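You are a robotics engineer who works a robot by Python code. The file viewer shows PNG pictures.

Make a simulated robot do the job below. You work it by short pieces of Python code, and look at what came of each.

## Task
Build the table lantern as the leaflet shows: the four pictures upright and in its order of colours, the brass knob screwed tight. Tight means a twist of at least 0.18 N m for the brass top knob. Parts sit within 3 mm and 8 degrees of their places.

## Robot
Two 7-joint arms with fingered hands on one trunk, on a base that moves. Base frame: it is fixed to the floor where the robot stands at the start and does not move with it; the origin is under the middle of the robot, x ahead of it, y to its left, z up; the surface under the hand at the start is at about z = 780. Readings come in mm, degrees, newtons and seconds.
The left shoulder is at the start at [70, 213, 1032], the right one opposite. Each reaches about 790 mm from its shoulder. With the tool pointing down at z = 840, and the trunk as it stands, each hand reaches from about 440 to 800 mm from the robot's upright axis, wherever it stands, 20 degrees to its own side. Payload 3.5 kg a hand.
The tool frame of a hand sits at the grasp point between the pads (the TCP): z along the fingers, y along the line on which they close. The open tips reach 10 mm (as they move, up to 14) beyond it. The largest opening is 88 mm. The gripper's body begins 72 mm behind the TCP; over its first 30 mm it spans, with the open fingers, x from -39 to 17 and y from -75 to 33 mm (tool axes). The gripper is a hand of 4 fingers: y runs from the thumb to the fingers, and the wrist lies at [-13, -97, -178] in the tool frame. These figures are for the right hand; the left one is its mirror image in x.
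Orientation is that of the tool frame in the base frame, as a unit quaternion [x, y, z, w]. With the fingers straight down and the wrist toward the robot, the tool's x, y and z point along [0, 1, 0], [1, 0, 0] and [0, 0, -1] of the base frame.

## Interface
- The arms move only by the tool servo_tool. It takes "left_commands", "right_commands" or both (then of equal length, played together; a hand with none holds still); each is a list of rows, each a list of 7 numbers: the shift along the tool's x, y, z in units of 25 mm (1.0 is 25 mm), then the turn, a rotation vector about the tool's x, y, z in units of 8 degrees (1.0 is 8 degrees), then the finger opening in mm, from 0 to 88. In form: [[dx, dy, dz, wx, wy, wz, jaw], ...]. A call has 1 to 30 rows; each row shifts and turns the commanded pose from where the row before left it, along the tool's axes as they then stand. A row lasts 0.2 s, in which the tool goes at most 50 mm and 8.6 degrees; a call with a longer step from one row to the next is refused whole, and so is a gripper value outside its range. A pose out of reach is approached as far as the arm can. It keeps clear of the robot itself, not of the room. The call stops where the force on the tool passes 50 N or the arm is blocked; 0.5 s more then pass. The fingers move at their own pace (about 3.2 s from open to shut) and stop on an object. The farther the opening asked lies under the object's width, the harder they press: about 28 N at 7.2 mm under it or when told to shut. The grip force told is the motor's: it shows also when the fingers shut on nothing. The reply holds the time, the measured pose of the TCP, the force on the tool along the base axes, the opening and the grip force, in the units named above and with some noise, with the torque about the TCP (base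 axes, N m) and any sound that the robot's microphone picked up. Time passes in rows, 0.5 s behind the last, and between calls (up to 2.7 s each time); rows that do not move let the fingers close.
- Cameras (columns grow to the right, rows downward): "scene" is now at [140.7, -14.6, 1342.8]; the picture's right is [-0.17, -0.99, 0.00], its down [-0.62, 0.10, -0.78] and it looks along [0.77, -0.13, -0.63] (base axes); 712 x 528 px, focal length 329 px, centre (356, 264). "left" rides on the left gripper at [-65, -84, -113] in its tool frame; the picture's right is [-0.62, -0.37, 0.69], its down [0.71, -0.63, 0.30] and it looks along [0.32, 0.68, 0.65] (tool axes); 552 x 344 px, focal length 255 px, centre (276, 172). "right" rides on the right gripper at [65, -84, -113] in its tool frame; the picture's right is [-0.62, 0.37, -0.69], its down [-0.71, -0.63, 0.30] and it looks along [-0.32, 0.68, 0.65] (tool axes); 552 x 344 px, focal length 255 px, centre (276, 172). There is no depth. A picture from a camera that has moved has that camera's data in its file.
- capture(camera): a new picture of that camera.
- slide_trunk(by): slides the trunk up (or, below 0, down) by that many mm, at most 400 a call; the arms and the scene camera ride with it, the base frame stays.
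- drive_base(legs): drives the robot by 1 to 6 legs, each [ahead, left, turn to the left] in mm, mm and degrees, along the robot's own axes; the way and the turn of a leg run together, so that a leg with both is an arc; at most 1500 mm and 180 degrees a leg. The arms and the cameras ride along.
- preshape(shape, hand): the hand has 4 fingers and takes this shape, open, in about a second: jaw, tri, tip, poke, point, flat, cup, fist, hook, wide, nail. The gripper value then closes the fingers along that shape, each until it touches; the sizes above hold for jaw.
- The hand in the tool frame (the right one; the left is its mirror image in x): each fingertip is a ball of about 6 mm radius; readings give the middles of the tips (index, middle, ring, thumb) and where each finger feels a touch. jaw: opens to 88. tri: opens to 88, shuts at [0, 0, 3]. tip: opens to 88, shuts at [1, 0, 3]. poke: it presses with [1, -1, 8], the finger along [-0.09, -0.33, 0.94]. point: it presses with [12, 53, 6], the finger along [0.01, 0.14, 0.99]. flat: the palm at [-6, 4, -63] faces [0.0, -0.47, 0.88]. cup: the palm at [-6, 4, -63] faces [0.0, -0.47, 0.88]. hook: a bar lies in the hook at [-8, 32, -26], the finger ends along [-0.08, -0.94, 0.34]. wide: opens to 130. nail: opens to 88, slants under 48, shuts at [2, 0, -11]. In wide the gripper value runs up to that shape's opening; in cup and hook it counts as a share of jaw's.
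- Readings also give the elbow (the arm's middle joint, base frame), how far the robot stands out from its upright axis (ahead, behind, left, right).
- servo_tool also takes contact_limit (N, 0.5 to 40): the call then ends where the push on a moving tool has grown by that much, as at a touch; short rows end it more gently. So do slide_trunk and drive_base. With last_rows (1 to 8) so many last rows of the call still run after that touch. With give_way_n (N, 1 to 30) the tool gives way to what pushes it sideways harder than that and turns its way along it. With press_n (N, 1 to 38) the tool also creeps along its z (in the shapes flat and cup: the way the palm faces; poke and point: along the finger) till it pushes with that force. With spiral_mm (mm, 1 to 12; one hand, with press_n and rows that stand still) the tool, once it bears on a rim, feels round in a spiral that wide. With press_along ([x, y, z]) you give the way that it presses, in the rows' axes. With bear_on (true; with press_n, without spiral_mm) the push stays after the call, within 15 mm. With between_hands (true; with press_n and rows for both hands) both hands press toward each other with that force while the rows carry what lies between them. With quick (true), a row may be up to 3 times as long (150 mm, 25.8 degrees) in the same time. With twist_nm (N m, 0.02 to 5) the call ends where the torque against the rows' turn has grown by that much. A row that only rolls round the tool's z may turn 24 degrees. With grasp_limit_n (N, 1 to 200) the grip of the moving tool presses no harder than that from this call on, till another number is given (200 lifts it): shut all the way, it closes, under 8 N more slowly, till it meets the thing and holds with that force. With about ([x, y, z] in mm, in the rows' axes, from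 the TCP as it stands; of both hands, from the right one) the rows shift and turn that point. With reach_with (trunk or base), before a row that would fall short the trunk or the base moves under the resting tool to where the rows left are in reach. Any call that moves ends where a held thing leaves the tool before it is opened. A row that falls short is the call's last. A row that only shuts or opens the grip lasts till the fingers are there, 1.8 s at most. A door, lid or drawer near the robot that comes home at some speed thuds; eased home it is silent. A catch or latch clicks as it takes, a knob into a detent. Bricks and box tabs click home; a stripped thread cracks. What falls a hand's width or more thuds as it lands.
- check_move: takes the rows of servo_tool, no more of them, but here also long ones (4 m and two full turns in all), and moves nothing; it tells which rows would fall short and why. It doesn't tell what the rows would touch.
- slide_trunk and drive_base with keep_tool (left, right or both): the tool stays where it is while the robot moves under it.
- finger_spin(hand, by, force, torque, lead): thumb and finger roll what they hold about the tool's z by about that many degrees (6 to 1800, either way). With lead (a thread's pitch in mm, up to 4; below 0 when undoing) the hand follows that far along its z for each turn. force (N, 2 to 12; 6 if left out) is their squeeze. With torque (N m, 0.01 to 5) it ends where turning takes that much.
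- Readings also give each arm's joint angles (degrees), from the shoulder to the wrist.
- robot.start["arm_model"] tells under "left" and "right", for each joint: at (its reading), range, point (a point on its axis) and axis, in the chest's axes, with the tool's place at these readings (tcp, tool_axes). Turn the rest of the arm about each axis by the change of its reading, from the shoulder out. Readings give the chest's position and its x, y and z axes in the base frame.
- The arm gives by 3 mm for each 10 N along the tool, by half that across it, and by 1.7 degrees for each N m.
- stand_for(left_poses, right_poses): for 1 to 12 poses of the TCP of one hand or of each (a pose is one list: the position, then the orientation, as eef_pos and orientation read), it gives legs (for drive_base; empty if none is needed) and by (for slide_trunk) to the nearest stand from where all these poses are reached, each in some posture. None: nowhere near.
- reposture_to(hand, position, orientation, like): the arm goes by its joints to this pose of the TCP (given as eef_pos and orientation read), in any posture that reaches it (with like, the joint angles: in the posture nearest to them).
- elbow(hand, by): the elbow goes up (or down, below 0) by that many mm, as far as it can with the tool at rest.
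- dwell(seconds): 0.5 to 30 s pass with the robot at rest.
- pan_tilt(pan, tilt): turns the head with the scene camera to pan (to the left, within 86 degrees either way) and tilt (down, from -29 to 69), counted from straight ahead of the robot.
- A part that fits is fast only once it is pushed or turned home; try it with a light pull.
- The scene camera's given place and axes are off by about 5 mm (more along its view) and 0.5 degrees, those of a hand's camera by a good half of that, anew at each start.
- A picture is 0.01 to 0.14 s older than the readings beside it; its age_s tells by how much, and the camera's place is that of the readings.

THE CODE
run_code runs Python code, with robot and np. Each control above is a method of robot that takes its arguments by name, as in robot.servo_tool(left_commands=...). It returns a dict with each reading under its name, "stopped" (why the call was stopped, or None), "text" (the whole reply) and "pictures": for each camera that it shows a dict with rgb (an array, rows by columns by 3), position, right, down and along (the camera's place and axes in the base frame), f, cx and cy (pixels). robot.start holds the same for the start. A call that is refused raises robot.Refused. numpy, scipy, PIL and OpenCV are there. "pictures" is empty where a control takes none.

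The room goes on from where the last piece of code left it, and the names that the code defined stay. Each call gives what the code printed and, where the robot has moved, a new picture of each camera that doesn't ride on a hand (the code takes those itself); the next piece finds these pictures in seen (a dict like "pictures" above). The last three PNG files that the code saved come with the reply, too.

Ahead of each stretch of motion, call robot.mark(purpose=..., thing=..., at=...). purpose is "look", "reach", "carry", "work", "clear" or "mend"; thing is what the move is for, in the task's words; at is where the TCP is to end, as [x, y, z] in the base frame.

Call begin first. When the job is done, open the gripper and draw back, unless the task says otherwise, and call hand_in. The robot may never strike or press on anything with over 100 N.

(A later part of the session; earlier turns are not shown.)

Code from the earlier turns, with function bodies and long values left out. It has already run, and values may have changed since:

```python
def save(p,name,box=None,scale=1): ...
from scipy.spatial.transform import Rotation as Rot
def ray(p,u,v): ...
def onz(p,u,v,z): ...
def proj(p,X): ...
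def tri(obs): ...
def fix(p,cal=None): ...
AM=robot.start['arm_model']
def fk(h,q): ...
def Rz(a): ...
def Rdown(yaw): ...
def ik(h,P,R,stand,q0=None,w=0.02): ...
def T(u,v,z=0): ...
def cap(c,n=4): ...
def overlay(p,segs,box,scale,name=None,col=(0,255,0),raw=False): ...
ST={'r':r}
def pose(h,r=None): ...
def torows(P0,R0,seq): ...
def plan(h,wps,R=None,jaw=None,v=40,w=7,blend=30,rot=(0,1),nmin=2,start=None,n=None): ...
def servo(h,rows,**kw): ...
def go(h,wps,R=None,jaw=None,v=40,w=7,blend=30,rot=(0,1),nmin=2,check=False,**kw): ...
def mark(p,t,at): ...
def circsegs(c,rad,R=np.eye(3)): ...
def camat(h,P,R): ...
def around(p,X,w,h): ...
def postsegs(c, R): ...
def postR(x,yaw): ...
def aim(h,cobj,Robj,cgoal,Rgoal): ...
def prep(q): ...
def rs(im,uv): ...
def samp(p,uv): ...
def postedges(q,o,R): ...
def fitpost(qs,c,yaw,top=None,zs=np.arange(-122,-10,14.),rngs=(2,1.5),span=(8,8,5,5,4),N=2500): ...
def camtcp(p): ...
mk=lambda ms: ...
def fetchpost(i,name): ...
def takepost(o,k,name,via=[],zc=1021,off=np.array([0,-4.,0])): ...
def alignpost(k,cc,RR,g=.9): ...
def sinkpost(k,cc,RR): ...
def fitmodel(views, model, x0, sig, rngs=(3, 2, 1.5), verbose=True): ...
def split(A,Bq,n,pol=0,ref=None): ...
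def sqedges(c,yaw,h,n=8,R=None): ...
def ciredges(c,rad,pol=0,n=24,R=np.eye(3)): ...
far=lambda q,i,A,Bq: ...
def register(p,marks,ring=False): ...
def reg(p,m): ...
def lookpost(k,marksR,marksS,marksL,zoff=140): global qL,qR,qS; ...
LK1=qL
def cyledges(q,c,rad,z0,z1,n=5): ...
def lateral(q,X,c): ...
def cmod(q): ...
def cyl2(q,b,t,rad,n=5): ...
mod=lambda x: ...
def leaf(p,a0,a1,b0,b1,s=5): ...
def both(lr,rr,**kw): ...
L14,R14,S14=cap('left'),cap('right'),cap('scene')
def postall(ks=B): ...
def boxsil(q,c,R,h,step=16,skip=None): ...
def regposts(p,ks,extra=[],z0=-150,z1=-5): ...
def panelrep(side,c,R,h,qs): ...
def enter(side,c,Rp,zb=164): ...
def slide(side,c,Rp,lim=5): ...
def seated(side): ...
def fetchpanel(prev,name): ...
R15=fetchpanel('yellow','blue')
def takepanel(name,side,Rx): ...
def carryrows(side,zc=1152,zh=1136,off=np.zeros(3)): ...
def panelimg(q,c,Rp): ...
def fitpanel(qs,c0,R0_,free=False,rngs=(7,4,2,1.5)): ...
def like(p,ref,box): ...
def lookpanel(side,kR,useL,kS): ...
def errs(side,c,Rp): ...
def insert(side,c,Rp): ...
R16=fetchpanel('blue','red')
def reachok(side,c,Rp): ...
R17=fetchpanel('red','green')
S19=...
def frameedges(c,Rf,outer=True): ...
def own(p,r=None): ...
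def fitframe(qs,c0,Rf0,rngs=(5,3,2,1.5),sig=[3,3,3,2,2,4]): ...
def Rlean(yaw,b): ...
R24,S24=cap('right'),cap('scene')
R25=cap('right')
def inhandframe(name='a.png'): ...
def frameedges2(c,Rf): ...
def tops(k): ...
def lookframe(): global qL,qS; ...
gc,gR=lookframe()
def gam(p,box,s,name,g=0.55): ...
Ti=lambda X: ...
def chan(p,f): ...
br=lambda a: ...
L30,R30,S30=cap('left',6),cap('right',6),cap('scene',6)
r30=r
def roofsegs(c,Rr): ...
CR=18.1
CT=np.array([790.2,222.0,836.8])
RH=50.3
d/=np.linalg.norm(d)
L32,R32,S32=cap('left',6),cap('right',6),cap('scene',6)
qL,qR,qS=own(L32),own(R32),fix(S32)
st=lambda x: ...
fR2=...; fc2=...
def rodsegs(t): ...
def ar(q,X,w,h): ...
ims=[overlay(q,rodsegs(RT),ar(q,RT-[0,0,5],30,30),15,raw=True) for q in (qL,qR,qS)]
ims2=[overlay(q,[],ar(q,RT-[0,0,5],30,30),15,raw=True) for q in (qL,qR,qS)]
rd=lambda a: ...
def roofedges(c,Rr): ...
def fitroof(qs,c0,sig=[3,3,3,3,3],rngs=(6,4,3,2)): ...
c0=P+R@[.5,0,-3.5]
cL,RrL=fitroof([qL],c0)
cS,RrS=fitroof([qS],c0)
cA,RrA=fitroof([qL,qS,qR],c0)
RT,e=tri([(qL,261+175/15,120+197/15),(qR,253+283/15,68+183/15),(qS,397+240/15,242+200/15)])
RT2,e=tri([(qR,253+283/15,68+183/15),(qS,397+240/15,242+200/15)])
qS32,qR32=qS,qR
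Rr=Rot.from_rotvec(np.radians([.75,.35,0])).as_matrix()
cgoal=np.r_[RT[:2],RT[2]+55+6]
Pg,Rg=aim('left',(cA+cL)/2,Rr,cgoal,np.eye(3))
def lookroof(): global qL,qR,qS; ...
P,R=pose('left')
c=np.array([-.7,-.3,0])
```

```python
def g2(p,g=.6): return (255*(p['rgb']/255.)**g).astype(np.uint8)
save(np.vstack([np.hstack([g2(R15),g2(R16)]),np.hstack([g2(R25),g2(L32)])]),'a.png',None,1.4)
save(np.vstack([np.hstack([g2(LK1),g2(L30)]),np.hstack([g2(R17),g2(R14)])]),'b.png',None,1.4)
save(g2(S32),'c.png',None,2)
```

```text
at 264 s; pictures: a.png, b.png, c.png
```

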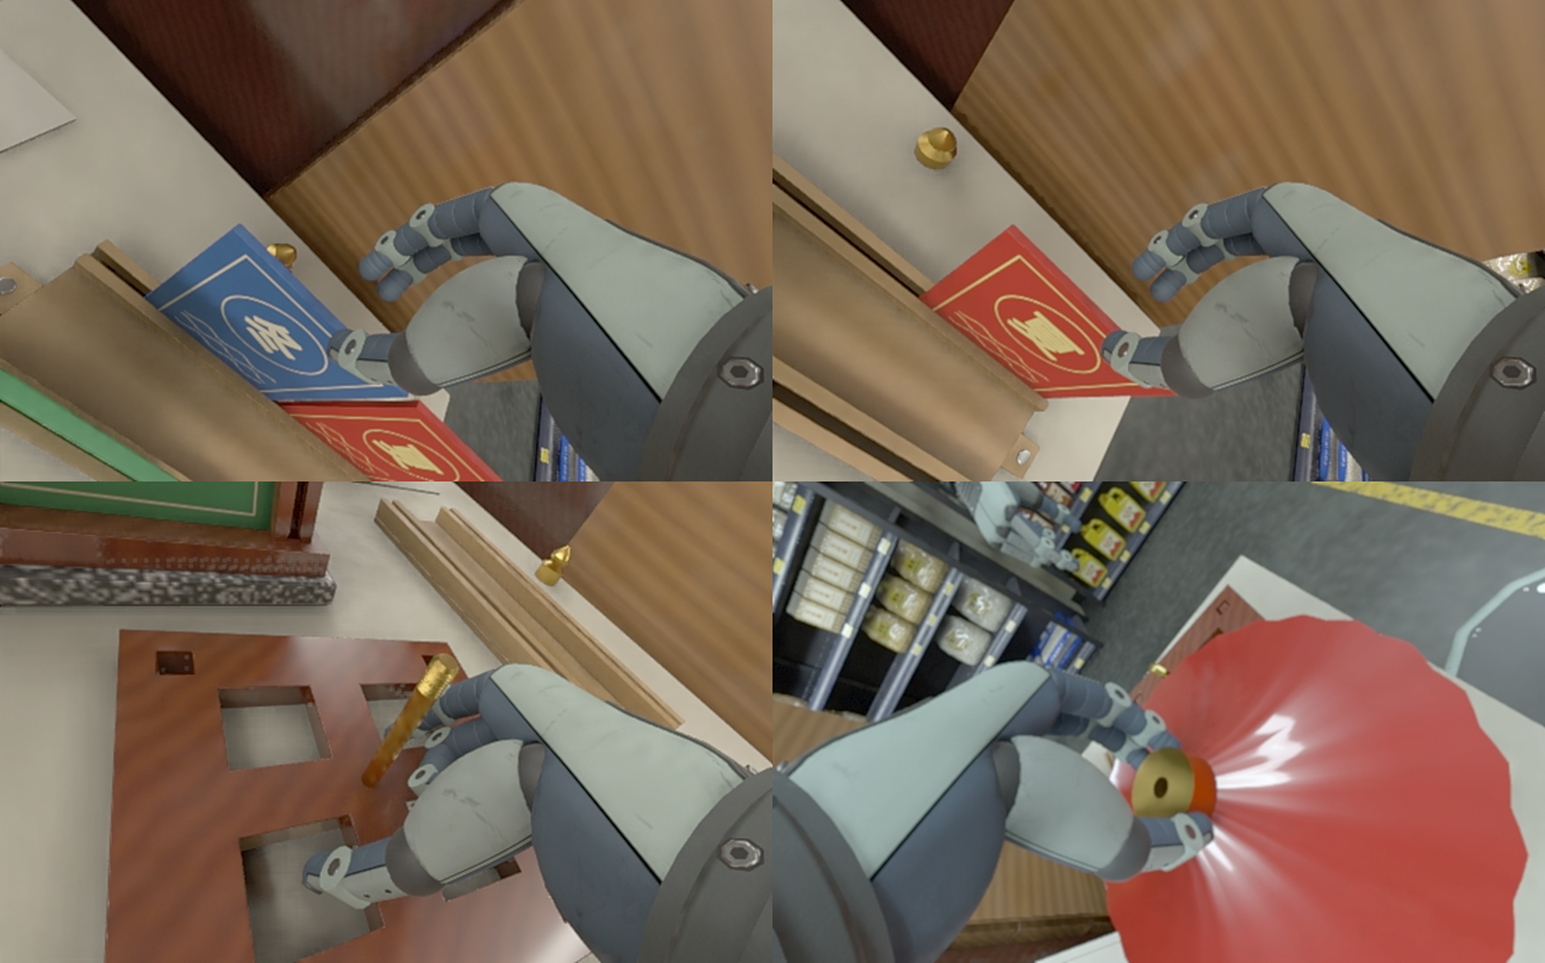

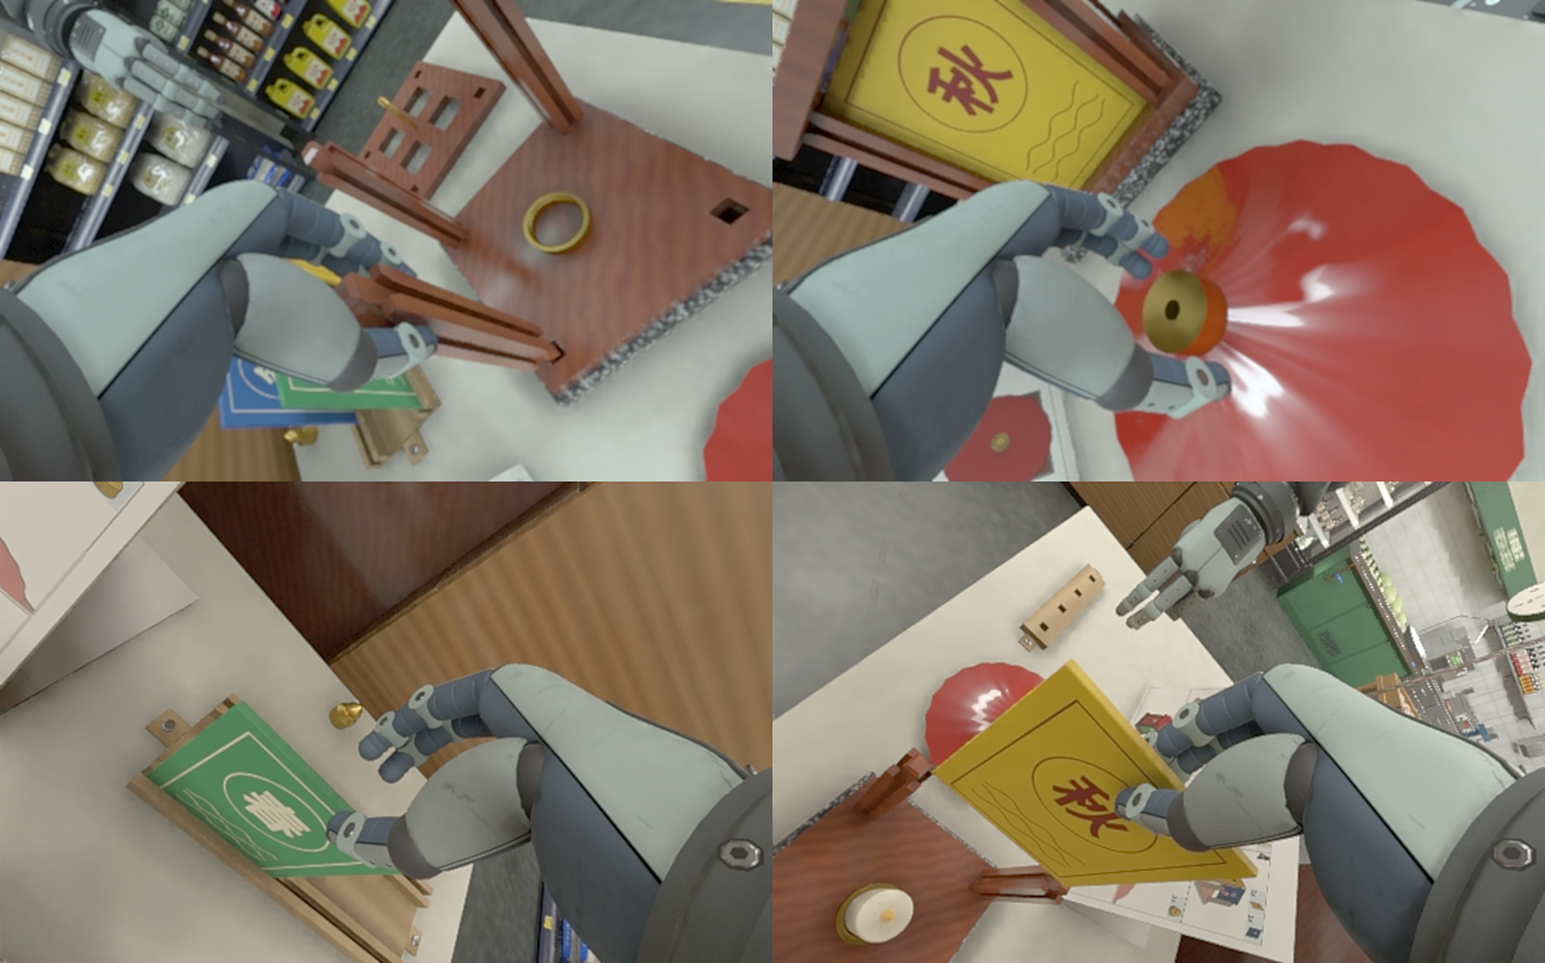

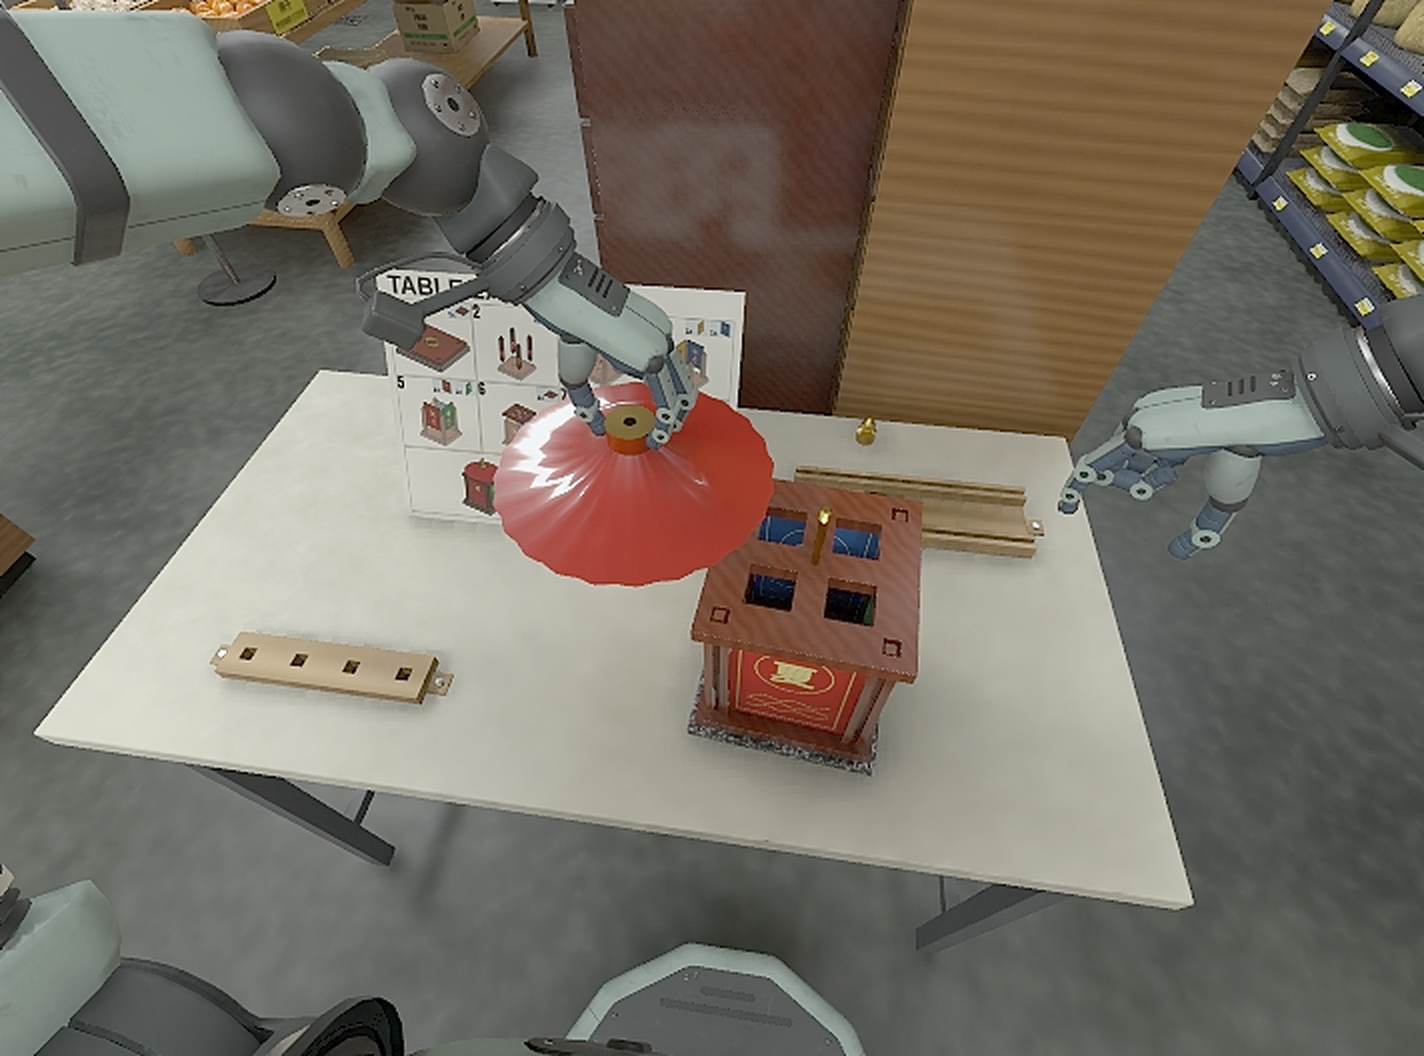

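```python
def vline(obs):
    A=[];b=[]
    for p,u,v in obs:
        o,d=ray(fix(p),u,v);n=np.array([-d[1],d[0]]);n/=np.linalg.norm(n);A.append(n);b.append(n@o[:2])
    x=np.linalg.lstsq(np.array(A),np.array(b),rcond=None)[0];return Ti(np.r_[x,0]),np.round(np.array(A)@x-b,1)
k=1.4
print('left edge',vline([(R15,278/k,198/k),(R15,522/k,0),(R16,182/k,108/k),(R16,242/k,0),(R17,342/k,183/k),(R17,597/k,0),(R25,612/k,0),(S32,419,206),(S32,456,0)]))
print('right edge',vline([(S32,536,221.5),(S32,666,0),(R15,470/k,381/k),(R16,712/k,258/k),(L30,0,130),(L30,100,159),(R17,490/k,350/k)]))
print('table back edge',[Ti(onz(fix(S32),u/2,v/2,782)).round() for u,v in [(320,370),(760,410),(1066,437),(1193,900),(35,735)]],Ti(onz(fix(R16),182/k,108/k,782)))
tip,e=tri([(fix(R15),177+255/8,160+150/8),(fix(R16),95+(592-352)/8,77+132/8),(fix(R24),362+(958-704)/8,49+125/8),(fix(R25),374+(1315-1056)/8,32+110/8),(fix(S19),410+(906-704)/8,191+(493-352)/8)]);print('tip',tip,Ti(tip),e)
KN=np.r_[tip[:2],782]
PROF=[(13,0),(13,18),(7,24),(10,32),(1,52)]
def knobsegs(c,Rk=np.eye(3)): return sum([circsegs(c+Rk[:,2]*h,r_,Rk) for r_,h in PROF],[])
ims=[overlay(p,knobsegs(KN),around(p,KN+[0,0,22],44,44),10) for p in (R16,R17,R24,R25,LK1,S32)]
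save(np.vstack([np.hstack(ims[:3]),np.hstack(ims[3:])]),'a.png')
```

```text
left edge (array([1110.82,  205.95,    0.  ]), array([ 2.1, -3.2,  1.8,  0.1,  4.8, -4.1, -1.3,  3. , -3.2]))
right edge (array([1112.78, -154.42,    0.  ]), array([ 1.7, -0.6, -3.1, -2.5,  1.8,  3.1, -0.3]))
table back edge [array([1078., 1024.,  782.]), array([1074.,  322.,  782.]), array([1072., -121.,  782.]), array([ 478., -116.,  782.]), array([ 481., 1023.,  782.])] [1080.86  191.66  782.  ]
tip [1023.57 -213.99  820.89] [1032.27  167.04  820.89] [array([0.7, 0.3]), array([0.9, 0.1]), array([-0.5, -0.8]), array([0. , 0.4]), array([-0.2,  0.3])]
at 264 s; pictures: a.png
```

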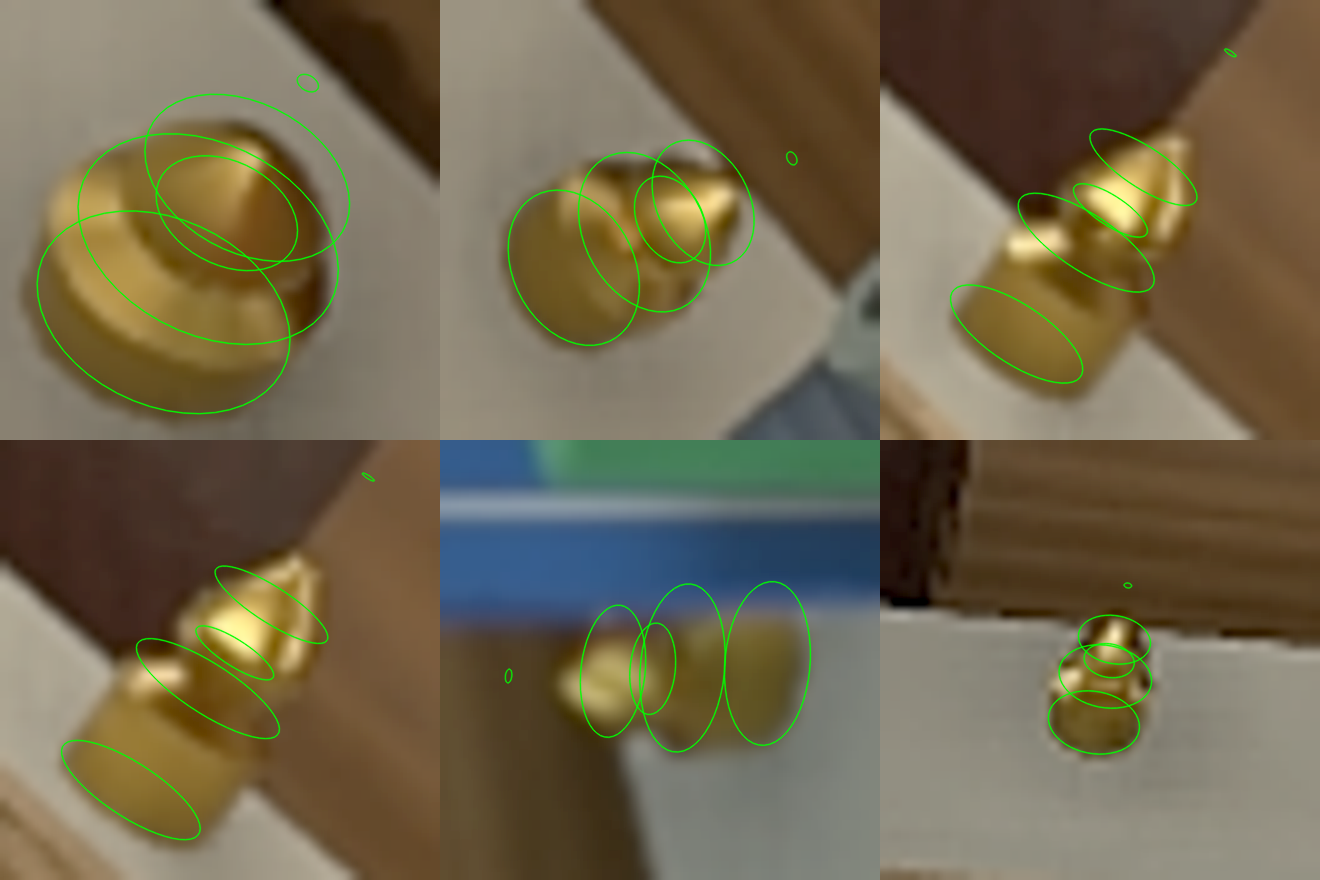

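```python
PROF=[(13,0),(13,14),(6.5,19),(9.5,26),(1,40)];KN=np.array([1023.0,-213.8,781.])
qr0=ST['r']['right_joint angles'];print(qr0,AM['right']['range'],ST['r']['chest position'])
pp=np.array(fk('right',qr0)[2]);print(pp.round(),np.linalg.norm(np.diff(pp,axis=0),axis=1))
quat=lambda R:list(Rot.from_matrix(R).as_quat())
s=robot.stand_for(right_poses=[[*(KN+[0,0,12]),*quat(Rdown(-10))],[*(KN+[0,0,150]),*quat(Rdown(-10))],[700,-1,1075,*quat(Rdown(60))],[700,-1,1065,*quat(Rdown(-60))]]);print(s['text'])
for D,dv,tn in [(120,0,0),(140,-40,0),(100,-50,15),(60,-90,30),(80,-90,30),(90,-70,22),(110,-70,22)]:
    xy=T(187+D,282+dv,0);sd=(xy[0],xy[1],-21.1+tn,1163)
    out=[]
    for P_,yw in [(KN+[0,0,12],-15),(KN+[0,0,12],0),([700,-1,1075],130),([700,-1,1075],90),([700,-1,1075],30),([700,-1,1075],-30),([700,-1,1075],-70)]:
        s=ik('right',P_,Rdown(yw),sd,qr0);out.append((round(s[1]),round(s[2]),round(s[0][3])))
    print(D,dv,tn,out)
```

```text
[157.0, 49.5, 28.2, 104.9, 29.6, -50.8, -82.2] [[-66.0, 170.0], [-23.0, 147.0], [-147.0, 147.0], [2.0, 144.0], [-84.0, 84.0], [-115.0, 115.0], [-172.0, 172.0]] [276.0, 195.0, 1163.7]
[[  68. -146.    0.]
 [  68. -213.    0.]
 [  90. -280.   53.]
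 [ 169. -428.  177.]
 [ 373. -338.  157.]
 [ 433. -328.  118.]
 [ 441. -295.   74.]] [ 67.4   88.53 208.6  223.43  72.4   54.96]
legs: [[150.0, -75.0, 0.0], [0.0, 0.0, 15.0]]
by: -100.0
120 0 0 [(7, 9, 11), (12, 9, 11), (0, 29, 104), (0, 26, 118), (0, 6, 138), (0, 9, 135), (0, 12, 119)]
140 -40 0 [(0, 12, 21), (0, 14, 16), (0, 31, 104), (0, 25, 119), (0, 6, 138), (0, 13, 131), (0, 7, 114)]
100 -50 15 [(0, 34, 36), (0, 32, 34), (0, 26, 109), (0, 20, 123), (0, 3, 141), (0, 9, 135), (0, 12, 119)]
60 -90 30 [(0, 38, 40), (0, 36, 38), (0, 20, 110), (0, 20, 123), (0, 2, 142), (0, 9, 135), (0, 12, 119)]
80 -90 30 [(0, 50, 52), (0, 49, 51), (0, 20, 114), (0, 16, 128), (5, 0, 144), (0, 6, 138), (0, 11, 122)]
90 -70 22 [(0, 43, 45), (0, 41, 43), (0, 23, 111), (0, 19, 125), (0, 1, 143), (0, 8, 136), (0, 12, 120)]
110 -70 22 [(0, 47, 55), (0, 52, 54), (0, 22, 115), (0, 15, 129), (9, 0, 144), (0, 5, 139), (0, 11, 122)]
at 264 s; pictures: scene
```

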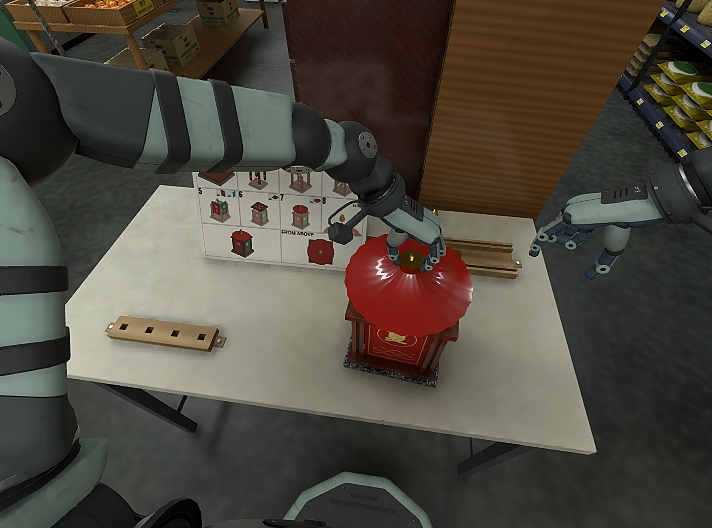

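```python
def armpts(h,q,sd):
    p,_,pts=fk(h,q);W=np.vstack([pts[1:],p])@Rz(sd[2]).T+[sd[0],sd[1],sd[3]]
    return np.vstack([np.linspace(W[i],W[i+1],12) for i in range(len(W)-1)]),W
ts=np.linspace(0,2*np.pi,48)
LP=np.vstack([np.c_[700+106*np.cos(ts),-1+106*np.sin(ts),ts*0+997],[[700,-1,1090]],[gc+gR@[a*87,b*87,0] for a in(1,-1) for b in (1,-1)]])
for D,dv,tn in [(60,-90,30),(50,-120,30),(60,-140,30),(70,-160,30),(80,-120,22),(90,-140,22),(100,-100,15),(110,-120,15)]:
    xy=T(187+D,282+dv,0);sd=(xy[0],xy[1],-21.1+tn,1163)
    out=[]
    for P_,yw in [(KN+[0,0,12],-5),(KN+[0,0,12],10)]:
        s=ik('right',P_,Rdown(yw),sd,qr0);A,W=armpts('right',s[0],sd);out.append((round(s[1]),round(s[0][3]),round(np.linalg.norm(A[:,None]-LP[None],axis=2).min())))
    o2=[];q=qr0
    for yw in (-30,30,60,90,130,170,200):
        s=ik('right',[700,-1,1070],Rdown(yw),sd,q);q=s[0];o2.append((yw,round(s[1]),round(s[2])))
    print(D,dv,tn,out,o2)
```

```text
60 -90 30 [(0, 40, 126), (0, 33, 130)] [(-30, 0, 8), (30, 0, 2), (60, 0, 10), (90, 0, 21), (130, 0, 34), (170, 0, 19), (200, 0, 16)]
50 -120 30 [(0, 25, 105), (2, 11, 102)] [(-30, 0, 15), (30, 0, 7), (60, 0, 15), (90, 0, 26), (130, 0, 34), (170, 0, 20), (200, 0, 18)]
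60 -140 30 [(0, 30, 118), (0, 23, 124)] [(-30, 0, 15), (30, 0, 9), (60, 0, 15), (90, 0, 26), (130, 0, 36), (170, 0, 20), (200, 0, 18)]
70 -160 30 [(0, 33, 128), (0, 29, 140)] [(-30, 0, 15), (30, 0, 10), (60, 0, 16), (90, 0, 26), (130, 0, 36), (170, 0, 24), (200, 0, 17)]
80 -120 22 [(0, 26, 112), (0, 18, 118)] [(-30, 0, 16), (30, 0, 9), (60, 0, 15), (90, 0, 26), (130, 0, 37), (170, 0, 21), (200, 0, 13)]
90 -140 22 [(0, 30, 123), (0, 25, 133)] [(-30, 0, 16), (30, 0, 11), (60, 0, 16), (90, 0, 27), (130, 0, 38), (170, 0, 26), (200, 0, 12)]
100 -100 15 [(0, 25, 109), (0, 13, 110)] [(-30, 0, 16), (30, 0, 9), (60, 0, 15), (90, 0, 26), (130, 0, 38), (170, 0, 22), (200, 0, 9)]
110 -120 15 [(0, 29, 121), (0, 23, 130)] [(-30, 0, 16), (30, 0, 10), (60, 0, 16), (90, 0, 27), (130, 0, 38), (170, 0, 23), (200, 0, 8)]
at 264 s; pictures: none, as the robot has not moved
```

```python
print('leg foot',Ti(onz(fix(S32),459,470,0)),Ti(onz(fix(S32),196,428,0)),'base front',[ (Ti(onz(fix(S32),365,473,z))-[187,282,0]).round() for z in (150,250,350)])
DRV=(70,-140,30)
def after(P,R):
    c=np.array([276.7,196.1,0]);return c+Rz(-21.1)@[DRV[0],DRV[1],0]+Rz(DRV[2])@(P-c),Rz(DRV[2])@R
WL=T(650,400,1110);RWL=Rdown(-122)
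P2,R2_=after(WL,RWL);q=dict(L32);q.pop('raw',None);q.update(camat('left',P2,R2_));q=fix(q);print(Ti(P2),proj(q,RT),proj(q,RT+[0,0,50]))
P,R=pose('left')
mark('work','roof',P-[0,0,3])
r=go('left',[P-[0,0,5]],v=1.2,contact_limit=6)
P1,_=pose('left')
Lx=cap('left',6);save(Lx,'a.png',(200,120,380,300),5)
```

```text
leg foot [526.   -65.32   0.  ] [534.84 975.27   0.  ] base front [array([268.,   2., 150.]), array([258.,   3., 250.]), array([248.,   4., 350.])]
[ 598.98  475.08 1110.  ] [252.05  83.74] [220.58  61.46]
left t 266.0 pos [ 699.1    0.7 1044.8] yaw/lean [-112.01    0.02   -0.47] F [0.6, -0.1, 0.7] M [-0.02, -0.01, 0.0] w 28.9 g 12.4 stopped: stopped in row 7 (left hand): the force on the tool changed by as much as was asked; the commanded pose now lies on the row's line, as far along as the tool got
    left_touch : [[-6.1, 14.8, 2.8], [6.2, 17.0, 3.3], None, [1.3, -16.6, 2.0]]
    left joints allow a turn about the tool's z of : [120.0, -110.0]
    stopped in row 7 (left hand) : the force on the tool changed by as much as was asked; the commanded pose now lies on the row's line, as far along as the tool got
at 266 s; pictures: scene, a.png
```

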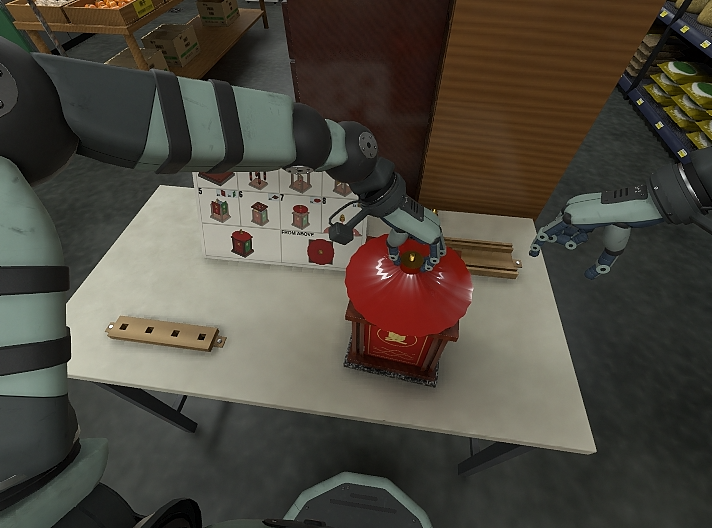

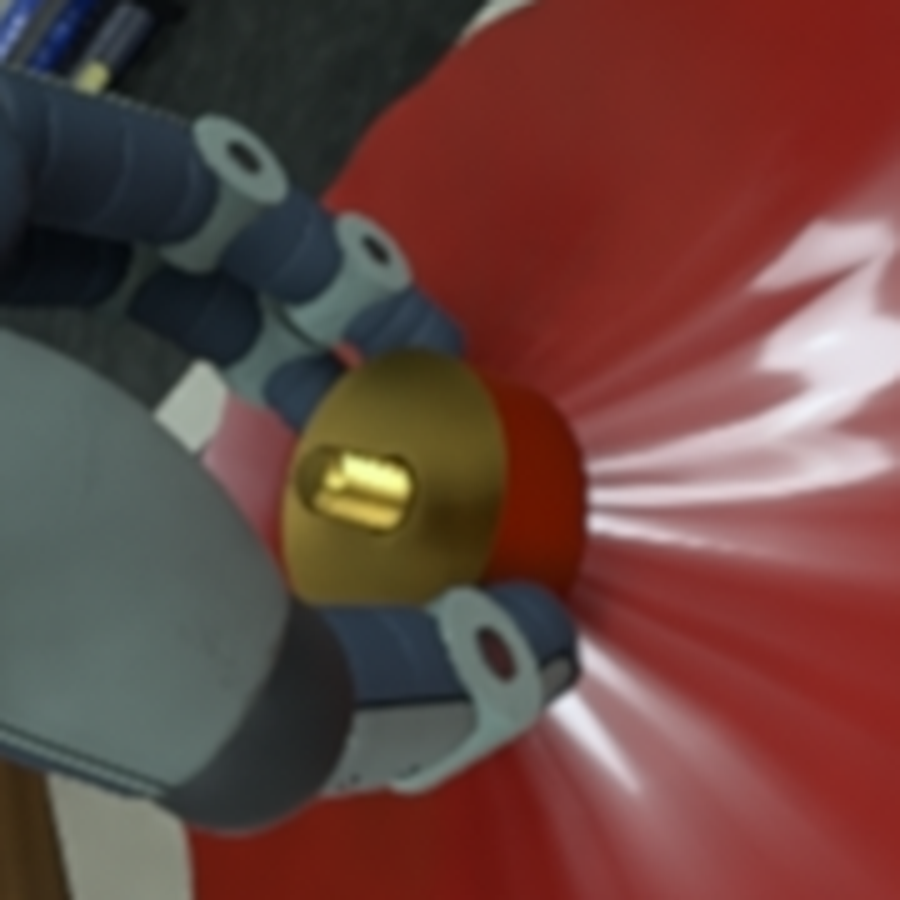

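```python
P,R=pose('left')
mark('clear','roof',WL)
rows=torows(P,R,[(P+[0,0,.5],R,54)]+[(P+[0,0,1],R,54)]*4)
rows+=plan('left',[P+[0,0,60],WL],RWL,54,v=28,blend=30,rot=(.3,1),start=(P+[0,0,1],R))
print(len(rows),robot.check_move(left_commands=rows)['text'][:60])
r=servo('left',rows)
L33,R33,S33=cap('left',6),cap('right',6),cap('scene',6);r33=r
qL,qR,qS=own(L33),own(R33),fix(S33)
b=fitroof([qL,qR,qS],RT-[0,0,11]);print(b[0])
overlay(qL,roofsegs(*b)+rodsegs(RT),(150,0,450,250),4,'a.png',raw=True);overlay(qR,roofsegs(*b)+rodsegs(RT),(100,0,400,250),4,'b.png',raw=True)
```

```text
15 every row is in reach
left fingertips at the last pose, as n
left t 271.4 pos [ 750.3  141.3 1107.9] yaw/lean [-121.94    0.25    0.05] F [-0.1, 0.6, -1.2] M [-0.03, 0.0, 0.0] w 53.3 g 0.1 stopped: None
    left joints allow a turn about the tool's z of : [140.0, -180.0]
 fit [ 0.26  0.04 -0.22 -0.36 -0.19] n 203 med px 0.25 sd [0.13 0.14 0.13 0.1  0.1 ]
[ 700.31   -0.67 1047.59]
at 271 s; pictures: scene, a.png, b.png
```

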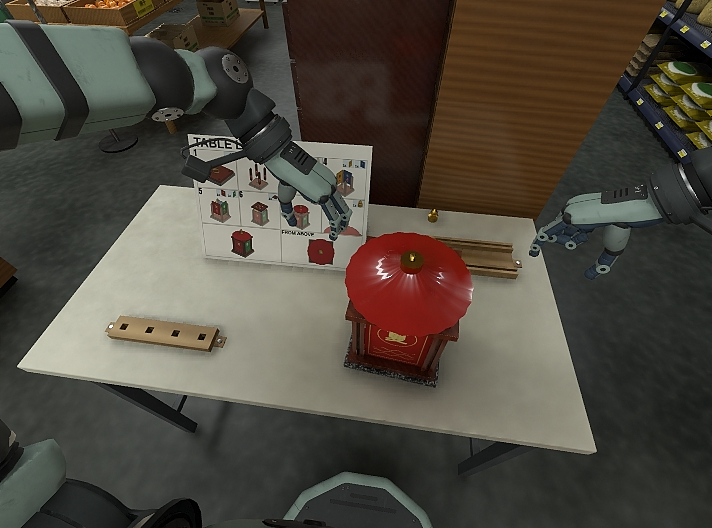

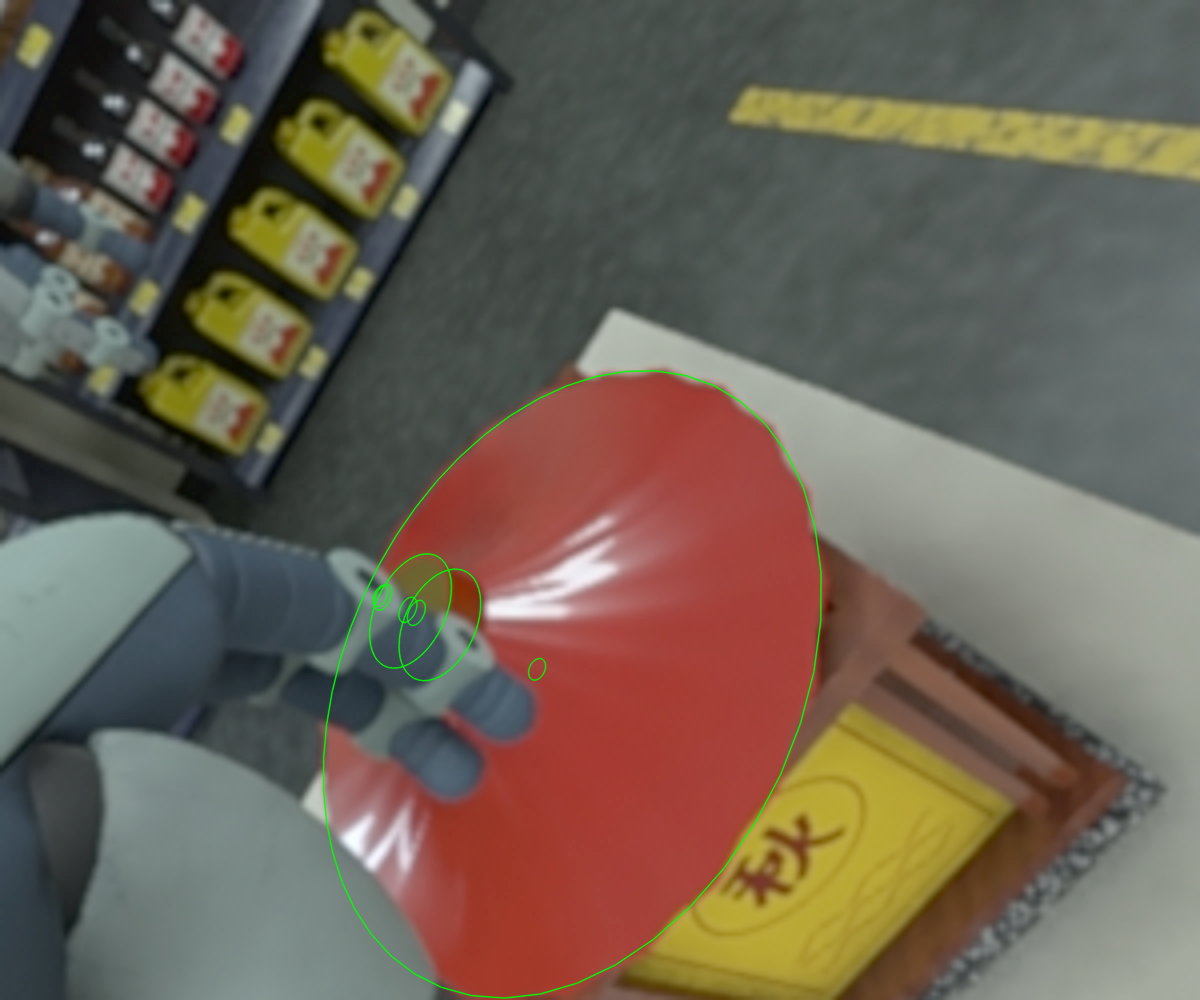

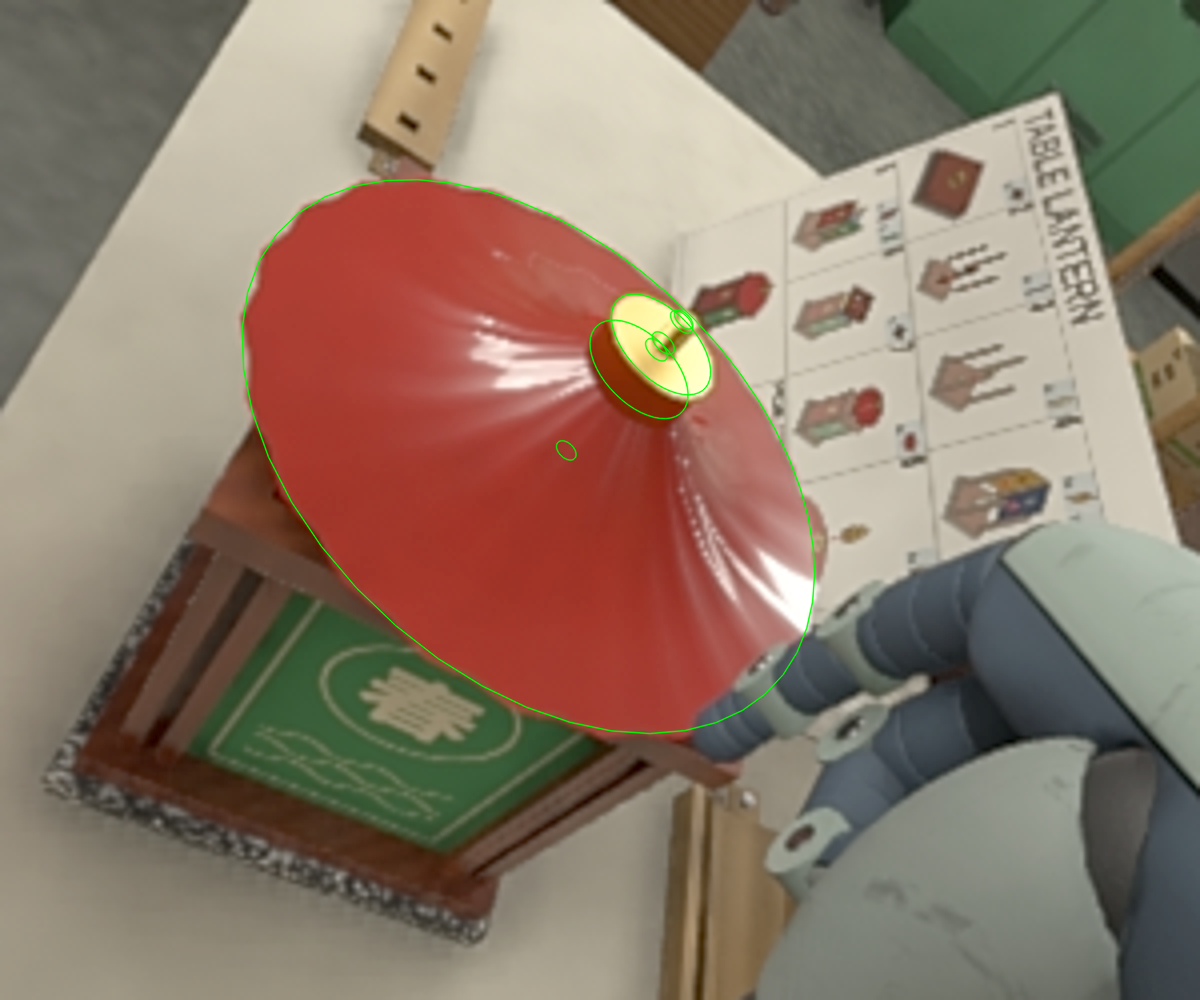

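```python
print('shelf foot',Ti(onz(qL,150+420/4,260/4,0)))
mark('reach','brass knob',KN+[0,0,12])
r=robot.drive_base(legs=[[32,-155,30]]);ST['r']=r;print(r['text'])
L34,R34,S34=cap('left',6),cap('right',6),cap('scene',6);r34=r
qL,qR,qS=own(L34),own(R34),fix(S34)
sg=roofsegs(*b)+rodsegs(RT)+knobsegs(KN)
overlay(qL,sg,(0,0,552,344),2.5,'a.png',raw=True);overlay(qR,sg,(0,0,552,344),2,'b.png',raw=True);overlay(qS,sg,(300,150,712,528),3,'c.png',raw=True)
```

```text
shelf foot [  314.05 -2005.77     0.  ]
t: 273.4
left_eef_pos: [727.6, 231.4, 1107.6]
left_orientation: [1.0, -0.017, 0.003, 0.0]
left_wrist_force: [-0.3, -0.5, 0.4]
left_moment: [0.04, -0.02, 0.0]
left_width: 53.3
left_gripper_force: 0.0
left_shape: tri
left_fingertips: [[-6.6, 32.4, 3.3], [7.3, 33.2, 2.6], [21.1, -5.8, -47.3], [0.9, -34.3, 3.6]]
left_joint angles: [147.0, 27.5, 28.3, 95.8, -0.2, -61.1, -88.6]
left_elbow: [469.3, 411.4, 1376.7]
right_eef_pos: [762.4, -109.8, 1103.7]
right_orientation: [0.129, 0.989, 0.012, -0.071]
right_wrist_force: [0.4, -0.9, 0.1]
right_moment: [0.01, -0.02, -0.01]
right_width: 56.1
right_gripper_force: 0.0
right_shape: tip
right_fingertips: [[0.3, 34.6, 2.8], [-6.9, -3.3, -40.9], [-21.2, -6.1, -46.9], [0.4, -35.8, 1.7]]
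right_joint angles: [157.0, 49.6, 28.2, 105.0, 29.7, -50.7, -82.2]
right_elbow: [524.8, -355.9, 1341.7]
trunk travel left (down, up): [-727.0, 113.0]
robot x, y, heading: [289.8, 43.2, 9.1]
stands out: [538.0, 265.0, 412.0, 506.0]
chest position: [292.1, 41.5, 1164.2]
chest axes: [[0.9875, 0.1579, -0.0024], [-0.1579, 0.9875, -0.0003], [0.0023, 0.0007, 1.0]]
head pan, tilt: [8.0, 51.9]
at 273 s; pictures: scene, a.png, b.png, c.png
```

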